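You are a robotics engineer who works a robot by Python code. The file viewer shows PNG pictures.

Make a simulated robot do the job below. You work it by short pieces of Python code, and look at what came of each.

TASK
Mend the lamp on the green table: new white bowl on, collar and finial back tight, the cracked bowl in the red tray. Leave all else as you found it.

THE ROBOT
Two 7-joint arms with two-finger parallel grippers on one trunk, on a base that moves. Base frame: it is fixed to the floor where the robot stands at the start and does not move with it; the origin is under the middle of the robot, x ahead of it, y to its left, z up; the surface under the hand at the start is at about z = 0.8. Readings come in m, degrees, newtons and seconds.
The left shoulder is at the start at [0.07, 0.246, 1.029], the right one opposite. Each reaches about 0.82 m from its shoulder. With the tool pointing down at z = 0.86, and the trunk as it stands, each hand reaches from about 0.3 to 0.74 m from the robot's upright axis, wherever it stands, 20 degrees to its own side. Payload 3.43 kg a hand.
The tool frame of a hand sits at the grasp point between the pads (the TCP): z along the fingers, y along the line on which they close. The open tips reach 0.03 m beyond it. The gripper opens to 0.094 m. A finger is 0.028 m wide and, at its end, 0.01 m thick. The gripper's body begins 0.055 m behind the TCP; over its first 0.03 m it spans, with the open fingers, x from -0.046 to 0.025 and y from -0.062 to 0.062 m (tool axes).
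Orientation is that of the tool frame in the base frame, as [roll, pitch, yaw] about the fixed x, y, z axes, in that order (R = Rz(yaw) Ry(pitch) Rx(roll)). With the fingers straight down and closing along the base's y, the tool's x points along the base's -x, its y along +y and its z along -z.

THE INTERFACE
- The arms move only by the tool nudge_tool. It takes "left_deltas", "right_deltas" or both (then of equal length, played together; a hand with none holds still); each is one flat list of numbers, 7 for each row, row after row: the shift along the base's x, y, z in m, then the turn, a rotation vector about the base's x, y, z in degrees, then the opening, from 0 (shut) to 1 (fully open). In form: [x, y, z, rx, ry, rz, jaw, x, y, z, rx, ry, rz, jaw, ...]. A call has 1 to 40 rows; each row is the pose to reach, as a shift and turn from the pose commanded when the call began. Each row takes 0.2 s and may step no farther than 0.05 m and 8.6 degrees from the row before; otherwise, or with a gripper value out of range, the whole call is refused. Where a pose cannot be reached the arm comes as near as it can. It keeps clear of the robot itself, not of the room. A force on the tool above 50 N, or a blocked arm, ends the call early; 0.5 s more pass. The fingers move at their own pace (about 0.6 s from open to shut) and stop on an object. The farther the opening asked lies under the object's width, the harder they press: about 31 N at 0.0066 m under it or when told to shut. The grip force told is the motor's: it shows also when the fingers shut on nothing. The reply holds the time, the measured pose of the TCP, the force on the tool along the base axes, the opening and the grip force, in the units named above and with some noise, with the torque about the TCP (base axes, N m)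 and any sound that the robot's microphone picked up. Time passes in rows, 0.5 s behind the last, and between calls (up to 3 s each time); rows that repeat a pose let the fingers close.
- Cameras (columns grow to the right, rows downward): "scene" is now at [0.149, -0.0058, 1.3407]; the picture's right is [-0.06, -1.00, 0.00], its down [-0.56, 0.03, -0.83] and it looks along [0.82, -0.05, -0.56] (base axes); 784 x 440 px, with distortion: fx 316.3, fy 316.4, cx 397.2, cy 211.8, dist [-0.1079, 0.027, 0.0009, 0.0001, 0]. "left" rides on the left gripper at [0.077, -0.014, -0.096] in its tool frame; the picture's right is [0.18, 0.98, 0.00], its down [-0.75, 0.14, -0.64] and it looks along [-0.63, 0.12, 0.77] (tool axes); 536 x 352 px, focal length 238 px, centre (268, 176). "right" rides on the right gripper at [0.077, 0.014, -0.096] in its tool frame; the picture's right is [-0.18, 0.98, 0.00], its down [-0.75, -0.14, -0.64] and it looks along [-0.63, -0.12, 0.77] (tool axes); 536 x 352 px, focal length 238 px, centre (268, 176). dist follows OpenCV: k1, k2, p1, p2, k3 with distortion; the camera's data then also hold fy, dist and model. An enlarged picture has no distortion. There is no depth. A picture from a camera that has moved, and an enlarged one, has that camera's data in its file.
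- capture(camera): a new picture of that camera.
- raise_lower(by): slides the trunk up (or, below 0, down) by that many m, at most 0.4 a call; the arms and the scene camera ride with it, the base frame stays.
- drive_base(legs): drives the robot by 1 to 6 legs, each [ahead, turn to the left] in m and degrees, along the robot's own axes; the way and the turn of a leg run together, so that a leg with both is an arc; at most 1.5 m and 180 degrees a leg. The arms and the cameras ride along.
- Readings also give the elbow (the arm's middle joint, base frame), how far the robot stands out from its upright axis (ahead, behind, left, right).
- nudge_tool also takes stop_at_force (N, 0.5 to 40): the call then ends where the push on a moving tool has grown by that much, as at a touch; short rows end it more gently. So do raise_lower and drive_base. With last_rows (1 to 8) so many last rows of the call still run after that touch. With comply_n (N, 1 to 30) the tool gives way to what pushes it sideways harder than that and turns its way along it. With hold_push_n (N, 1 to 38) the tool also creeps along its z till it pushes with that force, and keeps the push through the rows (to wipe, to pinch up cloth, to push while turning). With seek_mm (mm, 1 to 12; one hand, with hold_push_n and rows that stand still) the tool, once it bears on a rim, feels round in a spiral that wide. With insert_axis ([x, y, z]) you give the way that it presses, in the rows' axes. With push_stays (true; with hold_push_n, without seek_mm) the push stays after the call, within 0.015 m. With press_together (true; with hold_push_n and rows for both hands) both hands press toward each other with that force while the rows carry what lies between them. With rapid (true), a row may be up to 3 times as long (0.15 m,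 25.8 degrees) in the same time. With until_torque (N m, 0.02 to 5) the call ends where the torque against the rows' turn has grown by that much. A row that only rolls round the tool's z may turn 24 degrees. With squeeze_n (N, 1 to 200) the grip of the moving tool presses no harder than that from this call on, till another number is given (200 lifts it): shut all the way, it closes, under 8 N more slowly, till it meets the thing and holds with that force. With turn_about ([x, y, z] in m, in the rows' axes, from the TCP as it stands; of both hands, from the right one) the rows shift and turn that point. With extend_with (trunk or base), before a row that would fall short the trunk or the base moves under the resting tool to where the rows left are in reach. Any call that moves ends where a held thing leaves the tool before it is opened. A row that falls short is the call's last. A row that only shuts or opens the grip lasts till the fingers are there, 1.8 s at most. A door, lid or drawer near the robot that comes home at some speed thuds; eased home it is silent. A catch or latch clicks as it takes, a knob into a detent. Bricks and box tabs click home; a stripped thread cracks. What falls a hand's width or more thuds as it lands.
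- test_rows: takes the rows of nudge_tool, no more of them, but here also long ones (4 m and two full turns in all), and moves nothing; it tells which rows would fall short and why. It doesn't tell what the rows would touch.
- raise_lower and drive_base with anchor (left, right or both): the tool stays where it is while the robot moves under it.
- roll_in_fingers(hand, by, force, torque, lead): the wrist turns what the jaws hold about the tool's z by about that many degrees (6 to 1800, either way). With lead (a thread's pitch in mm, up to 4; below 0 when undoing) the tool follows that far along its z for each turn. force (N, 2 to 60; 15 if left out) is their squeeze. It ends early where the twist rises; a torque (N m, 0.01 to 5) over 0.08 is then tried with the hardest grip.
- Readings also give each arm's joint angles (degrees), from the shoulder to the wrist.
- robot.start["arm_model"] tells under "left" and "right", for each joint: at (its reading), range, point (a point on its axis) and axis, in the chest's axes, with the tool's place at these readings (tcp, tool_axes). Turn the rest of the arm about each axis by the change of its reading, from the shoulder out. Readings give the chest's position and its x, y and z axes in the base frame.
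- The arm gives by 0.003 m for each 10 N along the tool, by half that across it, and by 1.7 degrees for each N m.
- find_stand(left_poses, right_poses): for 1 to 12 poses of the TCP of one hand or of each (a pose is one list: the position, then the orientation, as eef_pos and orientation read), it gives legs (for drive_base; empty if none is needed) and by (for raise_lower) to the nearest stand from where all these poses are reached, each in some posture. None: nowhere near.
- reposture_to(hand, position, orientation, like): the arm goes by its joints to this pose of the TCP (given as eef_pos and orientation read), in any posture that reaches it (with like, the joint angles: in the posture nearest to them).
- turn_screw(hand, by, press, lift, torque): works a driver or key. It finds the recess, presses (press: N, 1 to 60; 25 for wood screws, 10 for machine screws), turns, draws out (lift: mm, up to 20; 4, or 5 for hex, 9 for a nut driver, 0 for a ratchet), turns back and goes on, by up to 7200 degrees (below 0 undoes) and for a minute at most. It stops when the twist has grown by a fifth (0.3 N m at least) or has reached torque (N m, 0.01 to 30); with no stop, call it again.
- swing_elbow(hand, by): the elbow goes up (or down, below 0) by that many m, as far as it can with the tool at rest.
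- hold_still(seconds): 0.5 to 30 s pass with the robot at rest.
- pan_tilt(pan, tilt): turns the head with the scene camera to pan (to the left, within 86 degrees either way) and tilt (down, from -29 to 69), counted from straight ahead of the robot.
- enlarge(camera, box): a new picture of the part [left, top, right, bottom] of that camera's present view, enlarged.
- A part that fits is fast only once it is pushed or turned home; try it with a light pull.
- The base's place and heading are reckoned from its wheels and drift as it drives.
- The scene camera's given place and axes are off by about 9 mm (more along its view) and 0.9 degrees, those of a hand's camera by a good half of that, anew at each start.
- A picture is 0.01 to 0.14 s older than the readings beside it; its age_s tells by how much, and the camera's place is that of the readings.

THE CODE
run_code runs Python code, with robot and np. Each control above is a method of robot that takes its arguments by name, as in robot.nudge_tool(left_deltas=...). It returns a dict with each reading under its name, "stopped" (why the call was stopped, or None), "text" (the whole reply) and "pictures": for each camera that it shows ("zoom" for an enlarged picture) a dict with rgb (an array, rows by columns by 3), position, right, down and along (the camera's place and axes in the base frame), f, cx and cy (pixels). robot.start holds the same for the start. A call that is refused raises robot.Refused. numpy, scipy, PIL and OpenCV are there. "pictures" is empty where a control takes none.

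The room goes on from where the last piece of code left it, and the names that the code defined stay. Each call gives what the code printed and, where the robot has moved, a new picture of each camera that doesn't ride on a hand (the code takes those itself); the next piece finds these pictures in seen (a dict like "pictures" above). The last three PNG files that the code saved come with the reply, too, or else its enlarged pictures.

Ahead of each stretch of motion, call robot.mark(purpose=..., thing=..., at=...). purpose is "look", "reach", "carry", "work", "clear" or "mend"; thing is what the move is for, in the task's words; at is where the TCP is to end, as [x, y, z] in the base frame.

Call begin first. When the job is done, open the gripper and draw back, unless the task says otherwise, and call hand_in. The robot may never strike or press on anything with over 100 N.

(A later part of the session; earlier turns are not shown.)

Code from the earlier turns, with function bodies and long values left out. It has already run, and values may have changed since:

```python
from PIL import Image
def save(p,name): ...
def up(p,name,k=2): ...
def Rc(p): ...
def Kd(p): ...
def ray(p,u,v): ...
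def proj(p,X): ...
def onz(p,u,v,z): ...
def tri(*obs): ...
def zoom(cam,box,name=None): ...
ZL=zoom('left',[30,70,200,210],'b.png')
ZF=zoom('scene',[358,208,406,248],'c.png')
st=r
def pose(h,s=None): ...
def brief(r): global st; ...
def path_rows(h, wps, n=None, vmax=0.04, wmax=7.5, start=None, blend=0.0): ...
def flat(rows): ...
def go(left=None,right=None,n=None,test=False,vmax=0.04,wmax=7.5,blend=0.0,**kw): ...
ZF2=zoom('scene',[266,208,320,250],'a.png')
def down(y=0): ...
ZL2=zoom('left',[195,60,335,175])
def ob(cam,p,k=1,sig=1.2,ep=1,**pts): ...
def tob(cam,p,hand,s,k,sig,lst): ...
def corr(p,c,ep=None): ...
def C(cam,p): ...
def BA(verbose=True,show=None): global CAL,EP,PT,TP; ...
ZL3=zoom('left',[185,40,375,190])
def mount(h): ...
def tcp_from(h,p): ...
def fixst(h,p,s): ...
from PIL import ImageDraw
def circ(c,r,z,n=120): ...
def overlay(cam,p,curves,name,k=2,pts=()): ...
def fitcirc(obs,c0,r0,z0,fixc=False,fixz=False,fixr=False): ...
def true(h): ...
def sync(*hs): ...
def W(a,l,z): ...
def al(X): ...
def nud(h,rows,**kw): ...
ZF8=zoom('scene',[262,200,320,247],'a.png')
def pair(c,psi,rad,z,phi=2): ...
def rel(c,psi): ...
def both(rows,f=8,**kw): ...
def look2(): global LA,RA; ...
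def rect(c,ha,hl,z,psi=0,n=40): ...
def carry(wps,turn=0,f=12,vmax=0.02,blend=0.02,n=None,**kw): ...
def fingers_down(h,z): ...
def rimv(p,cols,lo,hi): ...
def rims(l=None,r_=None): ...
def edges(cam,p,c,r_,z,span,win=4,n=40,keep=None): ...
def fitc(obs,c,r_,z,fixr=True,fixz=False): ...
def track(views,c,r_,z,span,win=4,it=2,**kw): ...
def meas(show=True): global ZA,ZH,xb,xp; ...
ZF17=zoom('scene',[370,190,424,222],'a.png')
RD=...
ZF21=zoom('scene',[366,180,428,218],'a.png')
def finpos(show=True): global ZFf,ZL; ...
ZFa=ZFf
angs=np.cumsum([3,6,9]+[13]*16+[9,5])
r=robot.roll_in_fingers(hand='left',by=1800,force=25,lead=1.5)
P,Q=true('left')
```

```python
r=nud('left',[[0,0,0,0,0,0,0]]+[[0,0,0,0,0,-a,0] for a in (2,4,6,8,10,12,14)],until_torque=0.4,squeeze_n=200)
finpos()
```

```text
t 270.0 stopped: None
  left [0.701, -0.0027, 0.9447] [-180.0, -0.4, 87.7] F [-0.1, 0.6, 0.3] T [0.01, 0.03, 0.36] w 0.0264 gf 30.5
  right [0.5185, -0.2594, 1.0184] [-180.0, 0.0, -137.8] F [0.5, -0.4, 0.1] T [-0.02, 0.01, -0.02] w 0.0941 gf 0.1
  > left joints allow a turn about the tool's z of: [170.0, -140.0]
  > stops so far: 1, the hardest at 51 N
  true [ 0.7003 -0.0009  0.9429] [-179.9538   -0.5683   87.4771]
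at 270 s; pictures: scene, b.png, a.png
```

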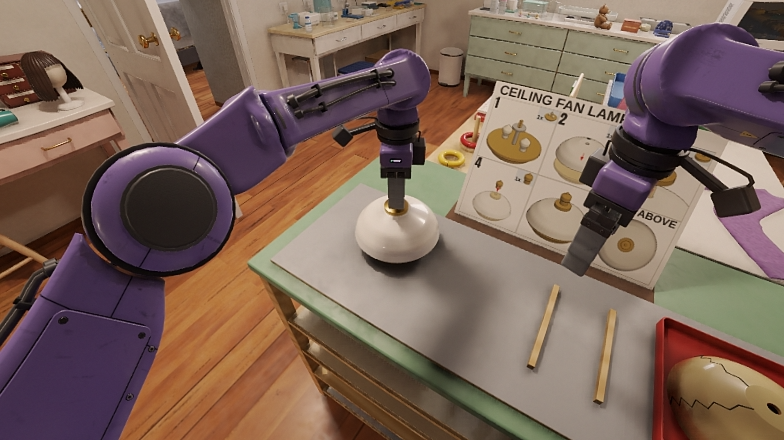

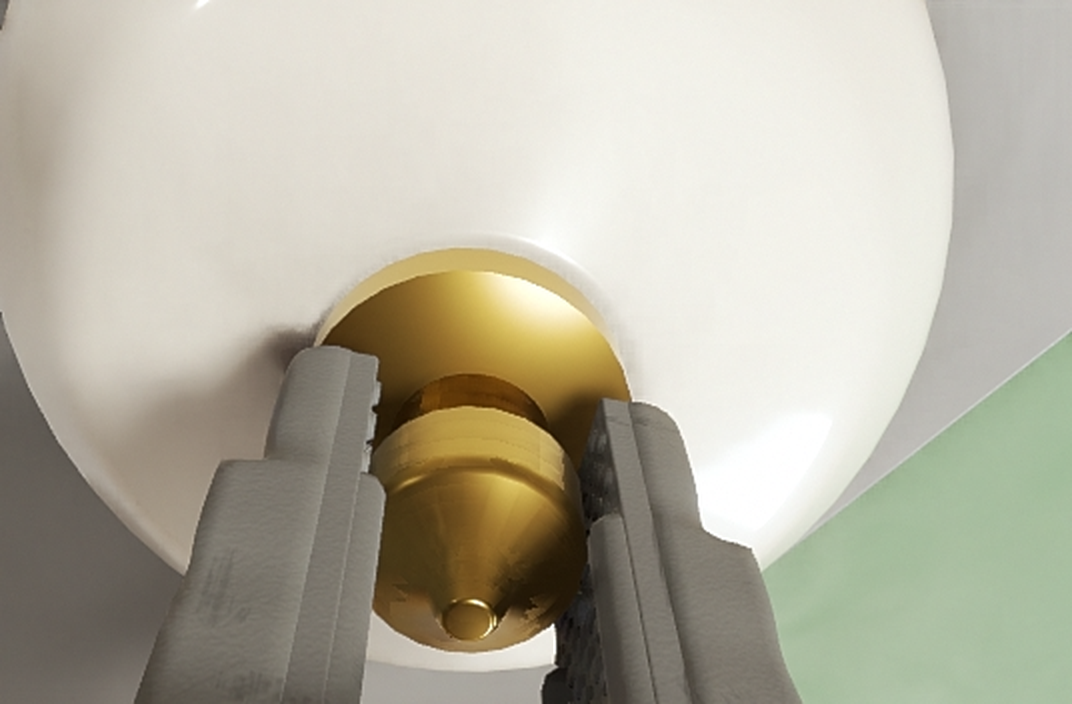

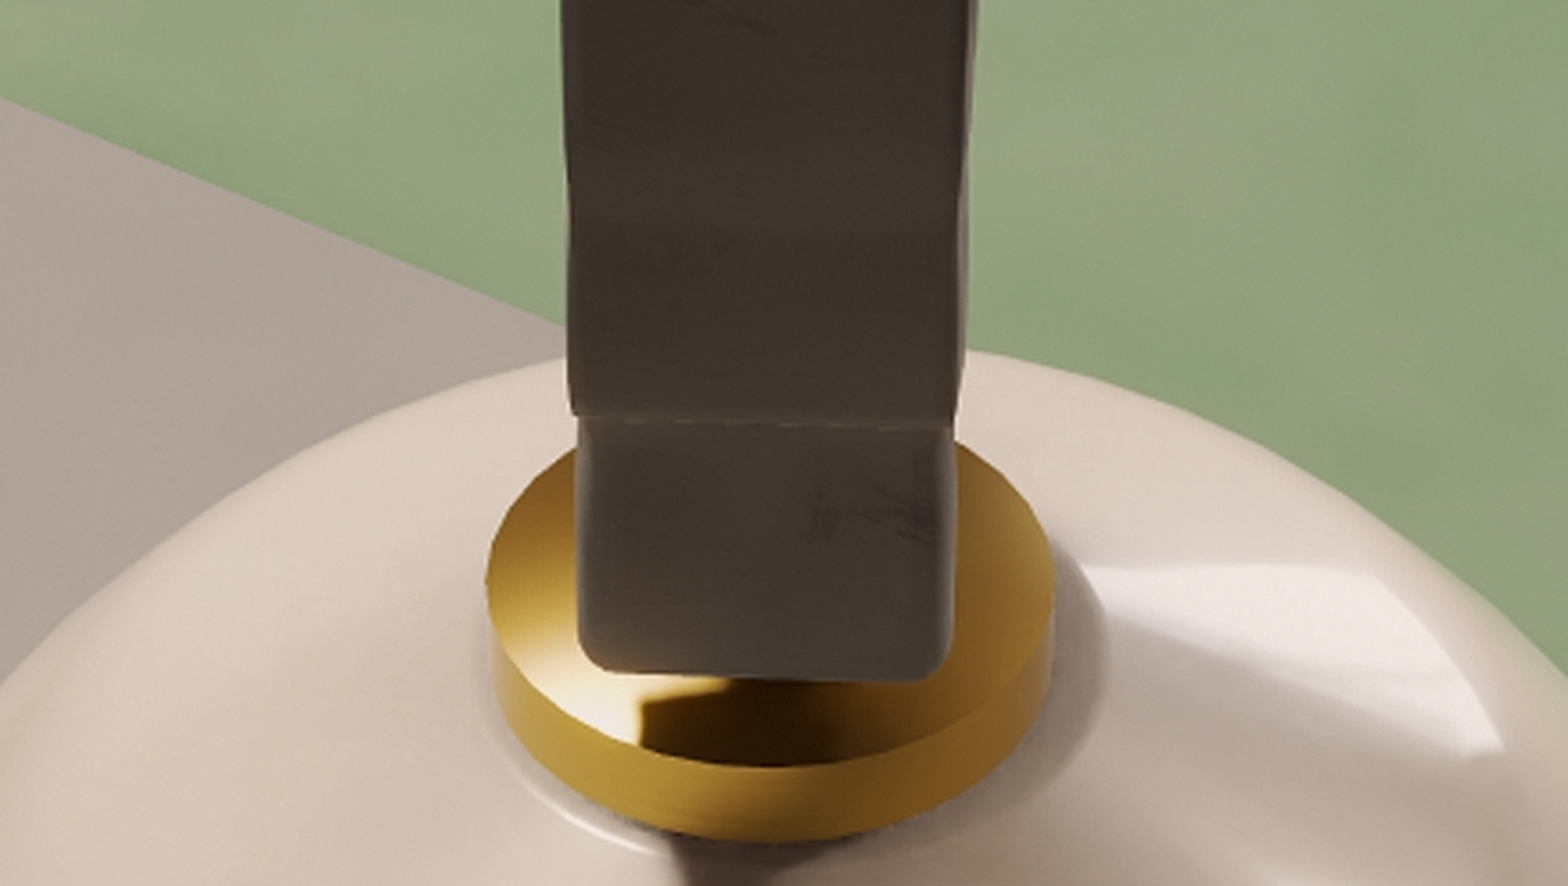

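```python
robot.mark(purpose='clear',thing='finial',at=[0.58,0.16,1.04])
r=nud('left',[[0,0,0,0,0,0,.45],[0,0,0.004,0,0,0,.6],[0,0,0.02,0,0,0,.75],[0,0,0.045,0,0,2,.9],[-0.01,0.012,0.068,0,0,6,1],[-0.03,0.04,0.083,0,0,13,1],[-0.055,0.074,0.091,0,0,21,1],[-0.08,0.108,0.095,0,0,29,1],[-0.103,0.138,0.096,0,0,36,1],[-0.116,0.155,0.096,0,0,40,1],[-0.12,0.16,0.096,0,0,42,1]])
ZE=zoom('scene',[335,185,460,275]);up(ZE,'a.png')
ZE2=zoom('scene',[366,183,428,221]);up(ZE2,'b.png')
ZE3=zoom('scene',[510,270,784,440],'c.png')
```

```text
t 272.9 stopped: None
  left [0.5796, 0.1582, 1.041] [180.0, -0.4, 128.9] F [-0.6, -0.1, -0.2] T [0.0, -0.03, 0.0] w 0.094 gf 0.0
  right [0.5186, -0.2595, 1.0183] [179.9, 0.0, -137.8] F [-0.3, 0.0, 0.2] T [0.01, -0.02, -0.01] w 0.0941 gf 0.1
  > left joints allow a turn about the tool's z of: [250.0, -160.0]
  > stops so far: 1, the hardest at 51 N
  true [0.5808 0.1589 1.0399] [-179.8631   -0.4064  128.8804]
at 273 s; pictures: scene, a.png, b.png, c.png
```

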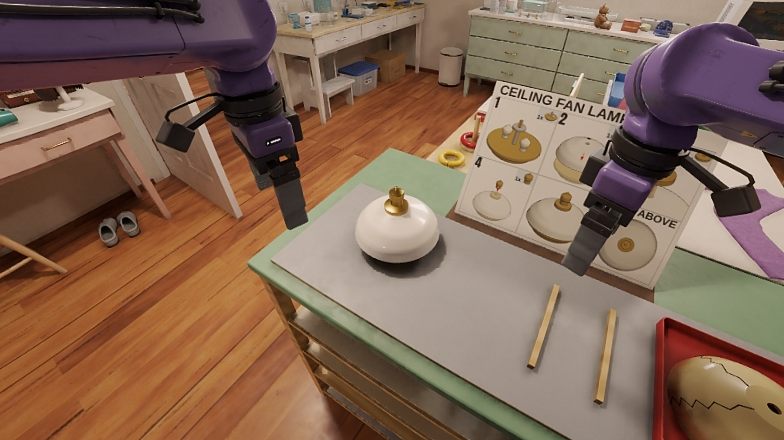

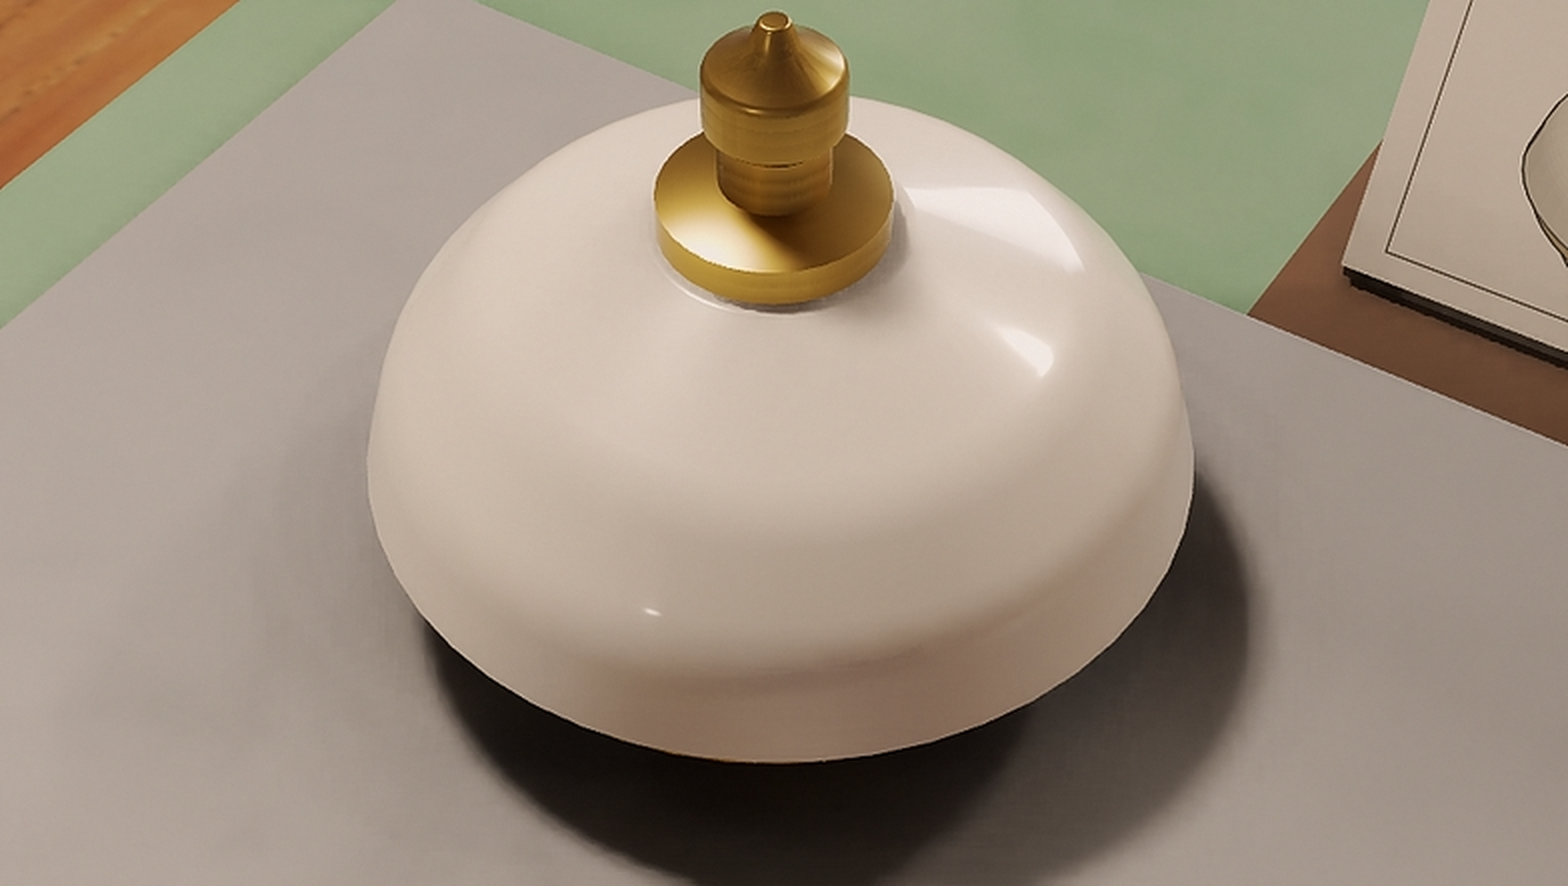

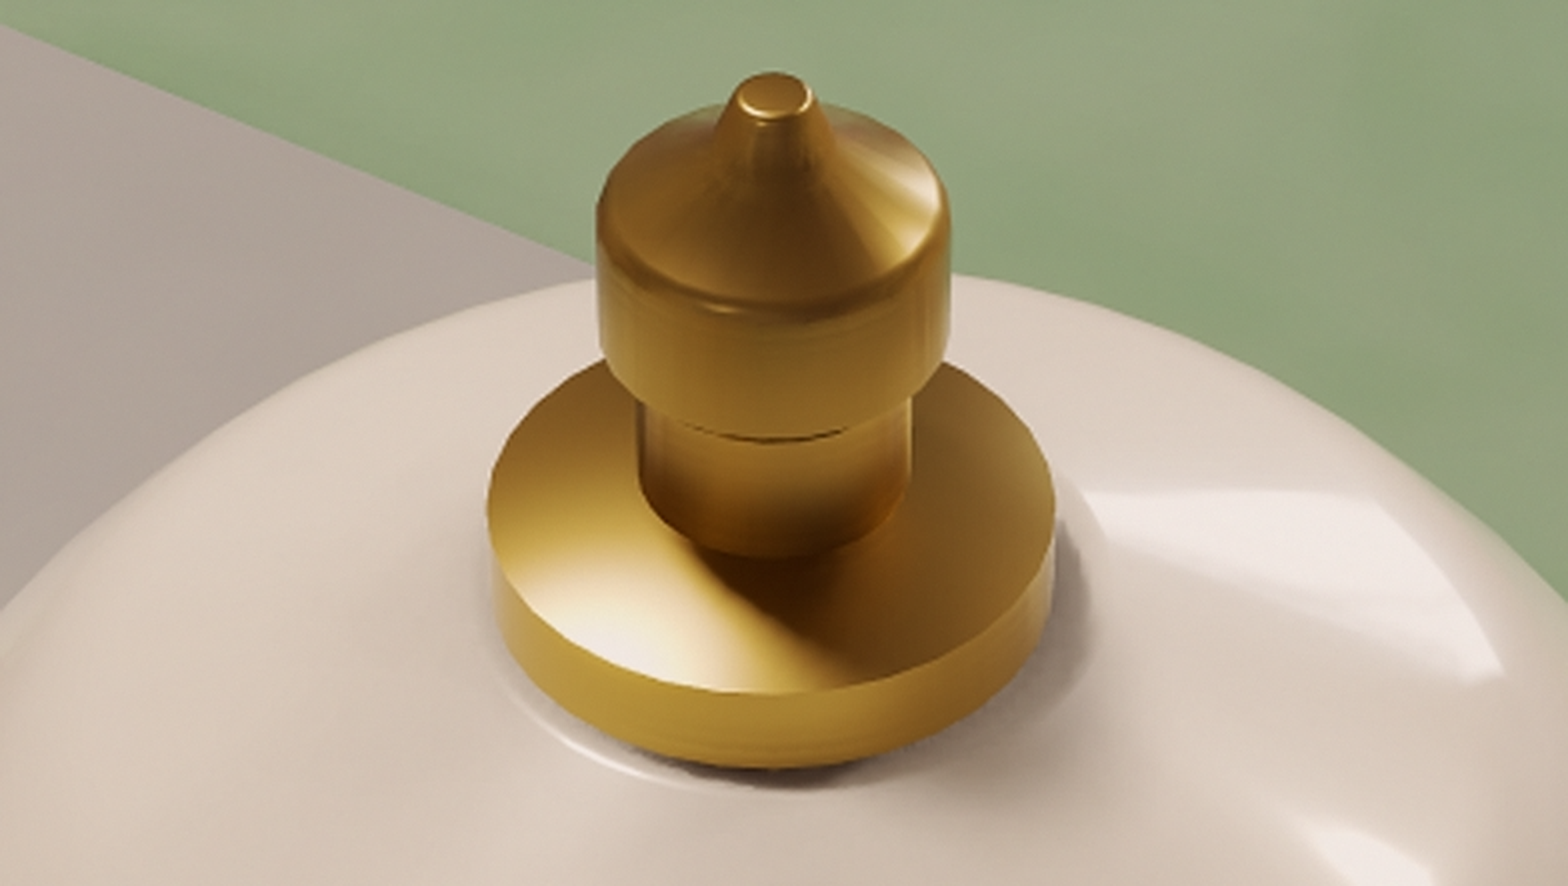

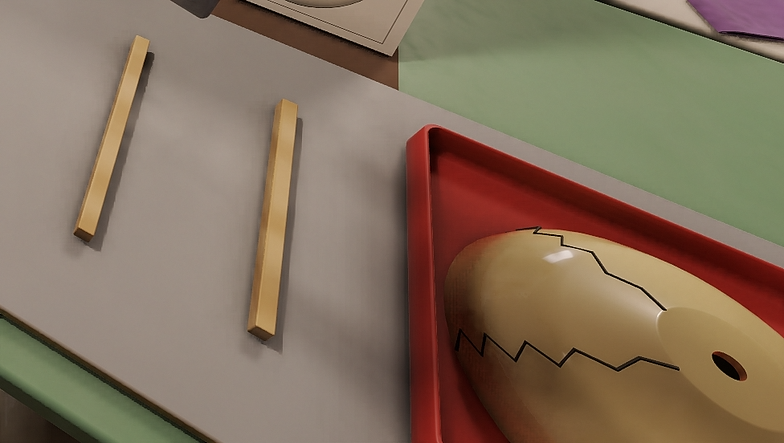

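```python
def zon(cam,p,u,v,c):
    o,d=ray(C(cam,p),u,v); t=((c-o)[:2]@d[:2])/(d[:2]@d[:2]); return (o+t*d)[2]
for nm,p,k,col,neck,tip in (('start',ZF,1,[(272,270),(391,343),(510,268),(310,325),(470,324)],[(390,291),(350,280),(430,279)],(385,97)),
                      ('start2',ZF2,1,[(273,290),(380,356),(535,245),(470,181),(310,343),(480,325)],[(390,295),(440,280),(355,285)],(353,95)),
                      ('now',ZE2,2,[(486,510),(772,694),(1056,512),(605,358),(945,360),(600,658),(945,658)],[(775,558),(690,538),(865,535)],(774,95))):
    c,e=fitcirc([('scene',p,k,col)],RD,.023,.9062,fixz=True)
    n,e2=fitcirc([('scene',p,k,neck)],c,.0107,.908,fixc=True,fixr=True)
    print(nm,c,e,'neck z',n[3],'tip z',zon('scene',p,tip[0]/k,tip[1]/k,np.array([c[0],c[1],0])))
# facet phase of the collar's front edge, before and after screwing
def phase(p):
    c,e,n=track([('scene',p,70)],RD,.023,.898,0,win=5,fixz=True,fixr=False,it=3)
    E=edges('scene',p,c,c[2],c[3],75,2.5,n=300); X=np.array([onz(C('scene',p),u,v,c[3]) for u,v in E]); a=np.arctan2(X[:,1]-c[1],X[:,0]-c[0]); rr=np.linalg.norm(X[:,:2]-c[:2],axis=1)-c[2]; rr=np.clip(rr,-2e-4,2e-4)
    return [(N,round(abs(np.mean(rr*np.exp(1j*N*a)))*1e6),round(np.degrees(np.angle(np.mean(rr*np.exp(1j*N*a))))/N,1)) for N in (24,28,32,36,40,48)]
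for p in (ZF21,ZFa,ZE2): print(phase(p))
up(robot.capture(camera='right')['pictures']['right'],'a.png')
```

```text
start [0.7011 0.0009 0.0233 0.9062] 0.0001054127380413134 neck z 0.908978243424287 tip z 0.9471198795115704
start2 [ 0.7016 -0.0023  0.0231  0.9062] 5.702606364398405e-05 neck z 0.9089387067590438 tip z 0.9470280236906659
now [ 0.7005 -0.0009  0.0231  0.9062] 7.728945221929615e-05 neck z 0.909682896882687 tip z 0.9478389653455308
[(24, 1, np.float64(-7.2)), (28, 5, np.float64(-3.5)), (32, 16, np.float64(0.9)), (36, 2, np.float64(-4.0)), (40, 0, np.float64(0.4)), (48, 4, np.float64(-3.3))]
[(24, 1, np.float64(-7.2)), (28, 7, np.float64(-1.4)), (32, 20, np.float64(1.6)), (36, 3, np.float64(0.4)), (40, 6, np.float64(-2.5)), (48, 2, np.float64(3.7))]
[(24, 10, np.float64(-6.2)), (28, 9, np.float64(-6.2)), (32, 17, np.float64(1.3)), (36, 6, np.float64(-4.5)), (40, 4, np.float64(-4.1)), (48, 4, np.float64(-0.0))]
at 273 s; pictures: a.png
```

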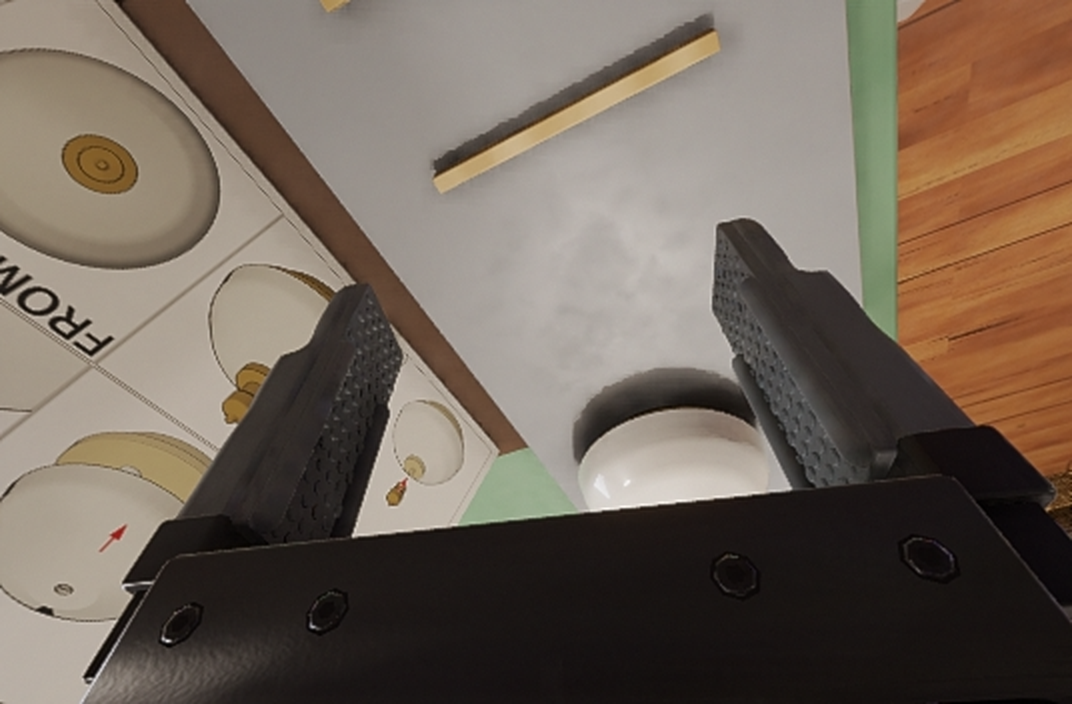

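```python
import os,glob
fs=sorted(glob.glob('*_zoom.png'),key=lambda s:int(s.split('_')[0])); print(len(fs),fs[-16:], os.listdir('.')[:10])
def crop(p,u,v,h=40,k=6):
    im=Image.fromarray(np.asarray(p['rgb']).astype(np.uint8)).transform((2*h*k,2*h*k),Image.EXTENT,(u-h,v-h,u+h,v+h),Image.BICUBIC); d=ImageDraw.Draw(im); c=h*k
    d.line([c-12,c,c+12,c],fill='cyan');d.line([c,c-12,c,c+12],fill='cyan'); return im
L=[(ZF2,353,95),(ZF2,48,88),(ZF8,420,279),(ZF8,107,158),(ZE2,387,47.5),(ZF17,385.5,137)]
sheet=Image.new('RGB',(480*3,480*2))
for i,a in enumerate(L): sheet.paste(crop(*a),(480*(i%3),480*(i//3)))
sheet.save('a.png')
```

```text
0 [] ['now.json', '.link', '.new', 'a.png', '.mark', 'c.png', '.shown', 'printed.txt', 'pics', 'b.png']
at 273 s; pictures: a.png
```

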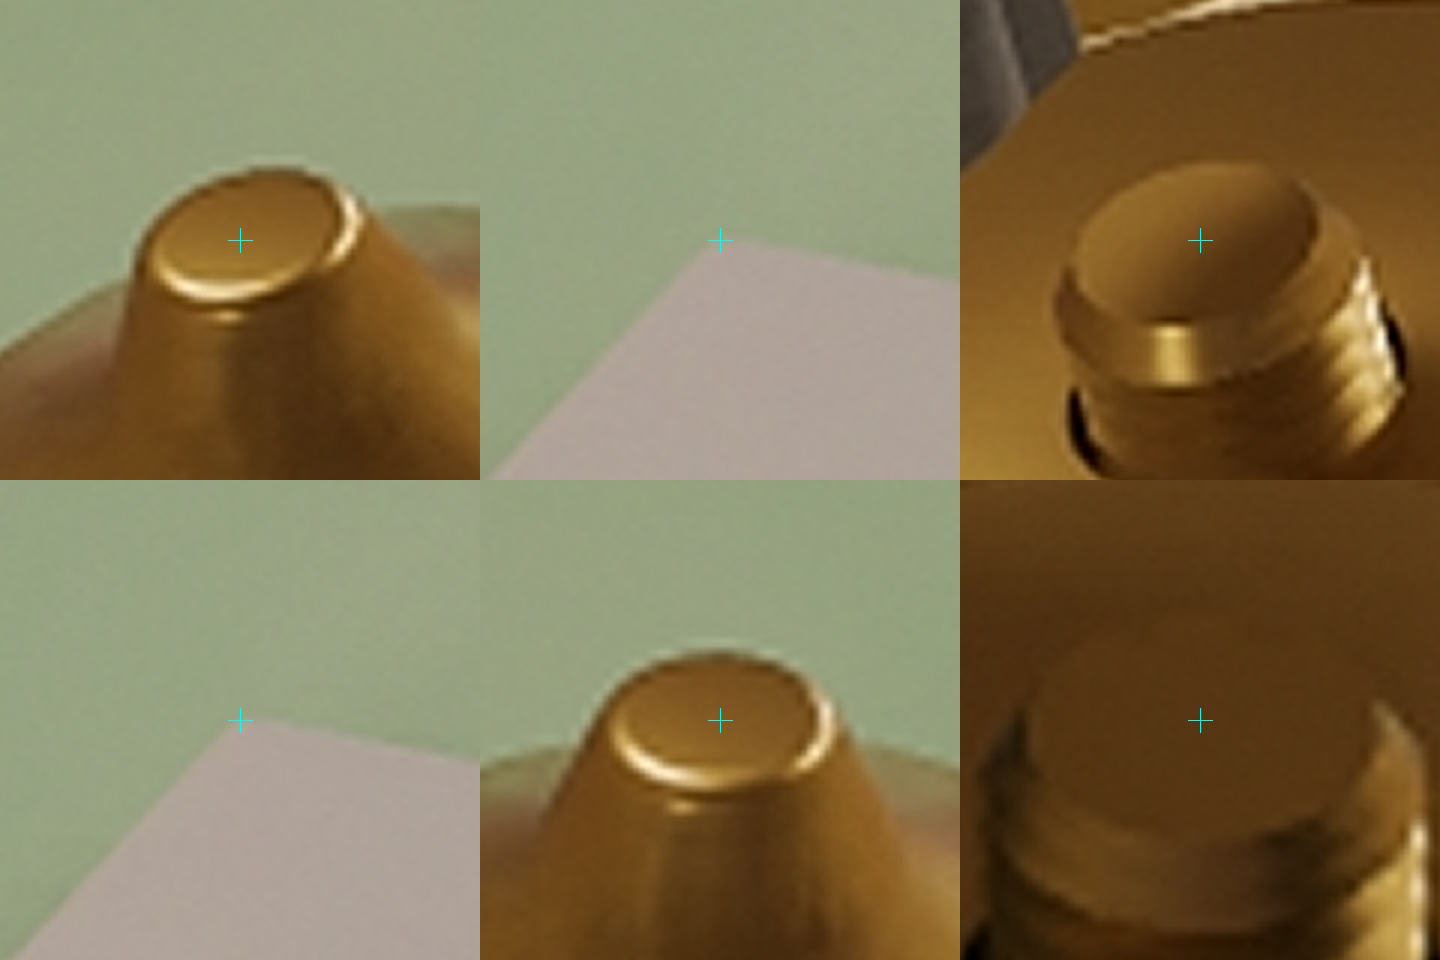

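```python
def same(p,ref):
    q=dict(p)
    for k in('position','right','down','along'): q[k]=ref[k]
    return q
def nrm(p,u,v): return np.array([(u-p['cx'])/p['f'],(v-p['cy'])/p['f']])
print('background shift, px',(nrm(ZF8,107.5,157.3)-nrm(ZF2,48.3,87.5))*ZF2['f'])
rod=onz(C('scene',same(ZF8,ZF2)),419.3,279.5,0.917); c=rod*[1,1,0]
o,d=ray(C('scene',ZF2),354,93.7); t=((c-o)[:2]@d[:2])/(d[:2]@d[:2]); print('start: rod',rod,'tip',o+t*d)
rod2=onz(C('scene',same(ZF17,ZE2)),385.5,138,0.917); c=rod2*[1,1,0]
o,d=ray(C('scene',ZE2),387,46.7); t=((c-o)[:2]@d[:2])/(d[:2]@d[:2]); print('now: rod',rod2,'tip',o+t*d)
print('collar start',fitcirc([('scene',ZF2,1,[(273,290),(380,356),(535,245),(470,181),(310,343),(480,325)])],RD,.023,.9062,fixz=True))
print('collar after finial off',fitcirc([('scene',same(ZF8,ZF2),1,[(312,340),(410,396),(546,295),(470,238)])],RD,.023,.9062,fixz=True))
# mat edge as a fixed mark in the present views
def matedge(p,un):
    u=int(round(un*p['f']+p['cx'])); g=np.asarray(p['rgb']).astype(float)[:120,u-1:u+2].mean(1); s=g[:,0]-g[:,1]; m=(s[:3].mean()+s[-3:].mean())/2; i=np.argmax(s>m)
    return (i-0.5+(m-s[i-1])/(s[i]-s[i-1])-p['cy'])/p['f']*3700-(u+.5-(un*p['f']+p['cx']))*0.4
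un=nrm(ZE2,130,0)[0]
for nm,p in(('ZF17',ZF17),('ZF21',ZF21),('ZFa',ZFa),('ZE2',ZE2)): print(nm,matedge(p,un))
# facet phase of the finial's head in the hand picture after the snug, and of the bowl's rim
ZE4=zoom('scene',[384,196,410,214]); up(ZE4,'a.png')
```

```text
background shift, px [2.7421 3.604 ]
start: rod [ 0.6992 -0.0036  0.917 ] tip [ 0.6991 -0.0026  0.9492]
now: rod [ 0.7012 -0.0009  0.917 ] tip [ 0.7012 -0.0011  0.9474]
collar start (array([ 0.7016, -0.0023,  0.0231,  0.9062]), 5.702606364398405e-05)
collar after finial off (array([ 0.7004, -0.0035,  0.023 ,  0.9062]), 6.172466770964006e-06)
ZF17 -240.18026541765468
ZF21 -270.75071125236553
ZFa -271.7326581922621
ZE2 -271.99589335892813
at 273 s; pictures: a.png
```

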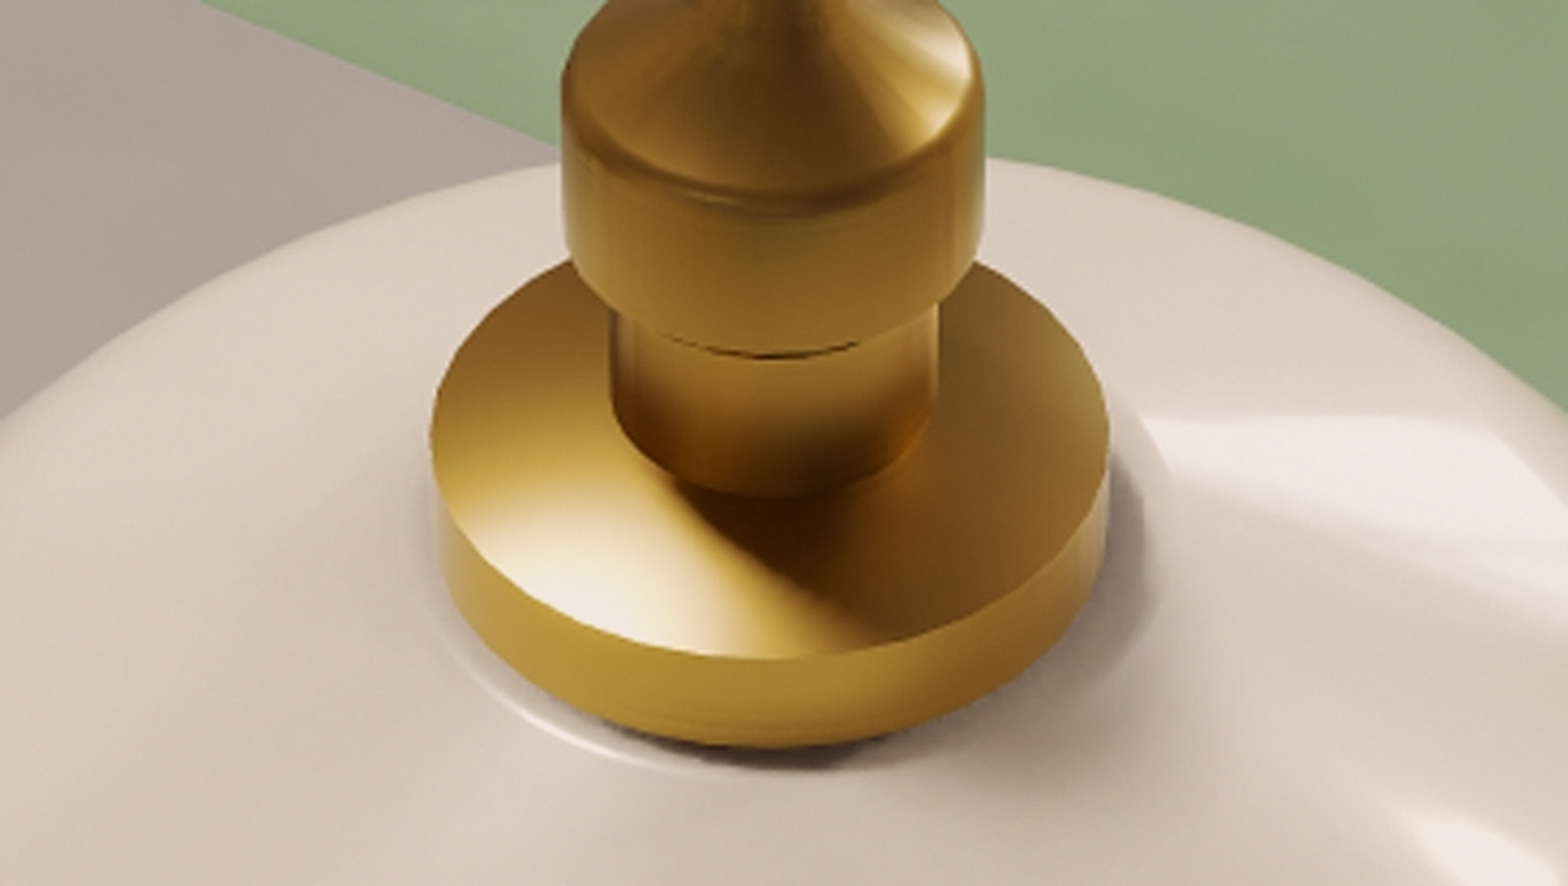

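```python
def relfit(views):
    rows=[];rhs=[]
    for cam,p,span,c0,tip in views:
        c,e,n=track([(cam,p,span)],np.array(c0),.023,.9062,0,win=4,fixz=True,fixr=True,it=3)
        o,d=ray(C(cam,p),*tip); s=d[:2]/d[2]; X=o[:2]+s*(0.947-o[2])
        print('  ',cam,c,round(e*1e3,3),n,'tip-collar at z=.947 (mm)',(X-c[:2])*1e3)
        for k in(0,1): rows.append([k==0,k==1,-s[k]]); rhs.append(X[k]-c[k])
    x,res,*_=np.linalg.lstsq(np.array(rows,float),np.array(rhs),rcond=None); print('offset mm',x[:2]*1e3,'tip z',0.947+x[2],'res',np.sqrt(res)*1e3)
def c0(cam,p,k,l): return fitcirc([(cam,p,k,l)],RD,.023,.9062,fixz=True,fixr=True)[0][:3]
print('start');relfit([('scene',ZF2,115,(0.7016,-0.0023,0),(354,93.7)),('left',ZL3,115,c0('left',ZL3,2,[(490,252),(330,395),(654,400)]),(246.5,292)),('left',ZL2,115,c0('left',ZL2,2,[(560,84),(390,255),(724,235)]),(279,197))])
print('now');relfit([('scene',ZE2,115,(0.7005,-0.0009,0),(387,46.7)),('left',ZL,60,c0('left',ZL,2,[(468,271),(330,343),(628,395),(560,295)]),(234,310))])
sheet=Image.new('RGB',(480*3,480))
for i,a in enumerate([(ZL3,246.5,292),(ZL2,279,197),(ZL,234,310)]): sheet.paste(crop(*a,h=20,k=12),(480*i,0))
sheet.save('a.png')
```

```text
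start
   scene [ 0.7015 -0.0022  0.023   0.9062] 0.043 40 tip-collar at z=.947 (mm) [0.3992 0.0222]
   left [ 0.701  -0.0031  0.023   0.9062] 0.066 40 tip-collar at z=.947 (mm) [-0.1533 -0.378 ]
   left [ 0.701  -0.0022  0.023   0.9062] 0.061 39 tip-collar at z=.947 (mm) [ 0.0828 -0.0178]
offset mm [-0.0826 -0.0313] tip z 0.947395879873478 res [0.1222]
now
   scene [ 0.7005 -0.0008  0.023   0.9062] 0.053 39 tip-collar at z=.947 (mm) [ 1.3208 -0.3601]
   left [ 0.6992 -0.0003  0.023   0.9062] 0.057 38 tip-collar at z=.947 (mm) [ 0.6254 -0.3224]
offset mm [ 0.697  -0.1931] tip z 0.9473939530559413 res [0.2911]
at 273 s; pictures: a.png
```

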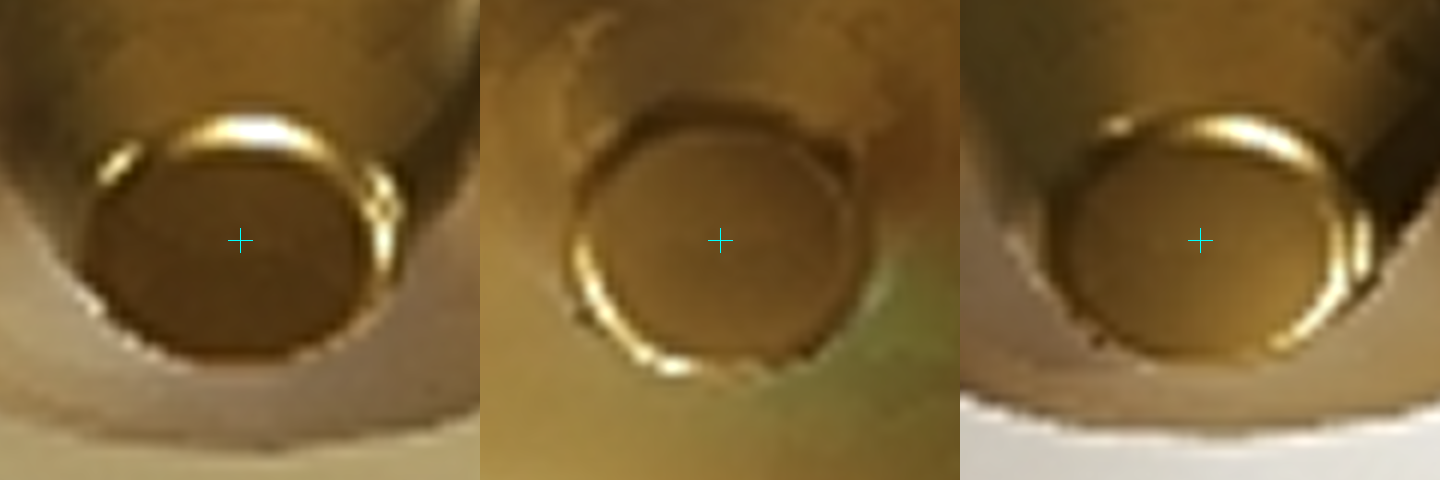

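Request:
hand_in()

```text
Handed in.
```

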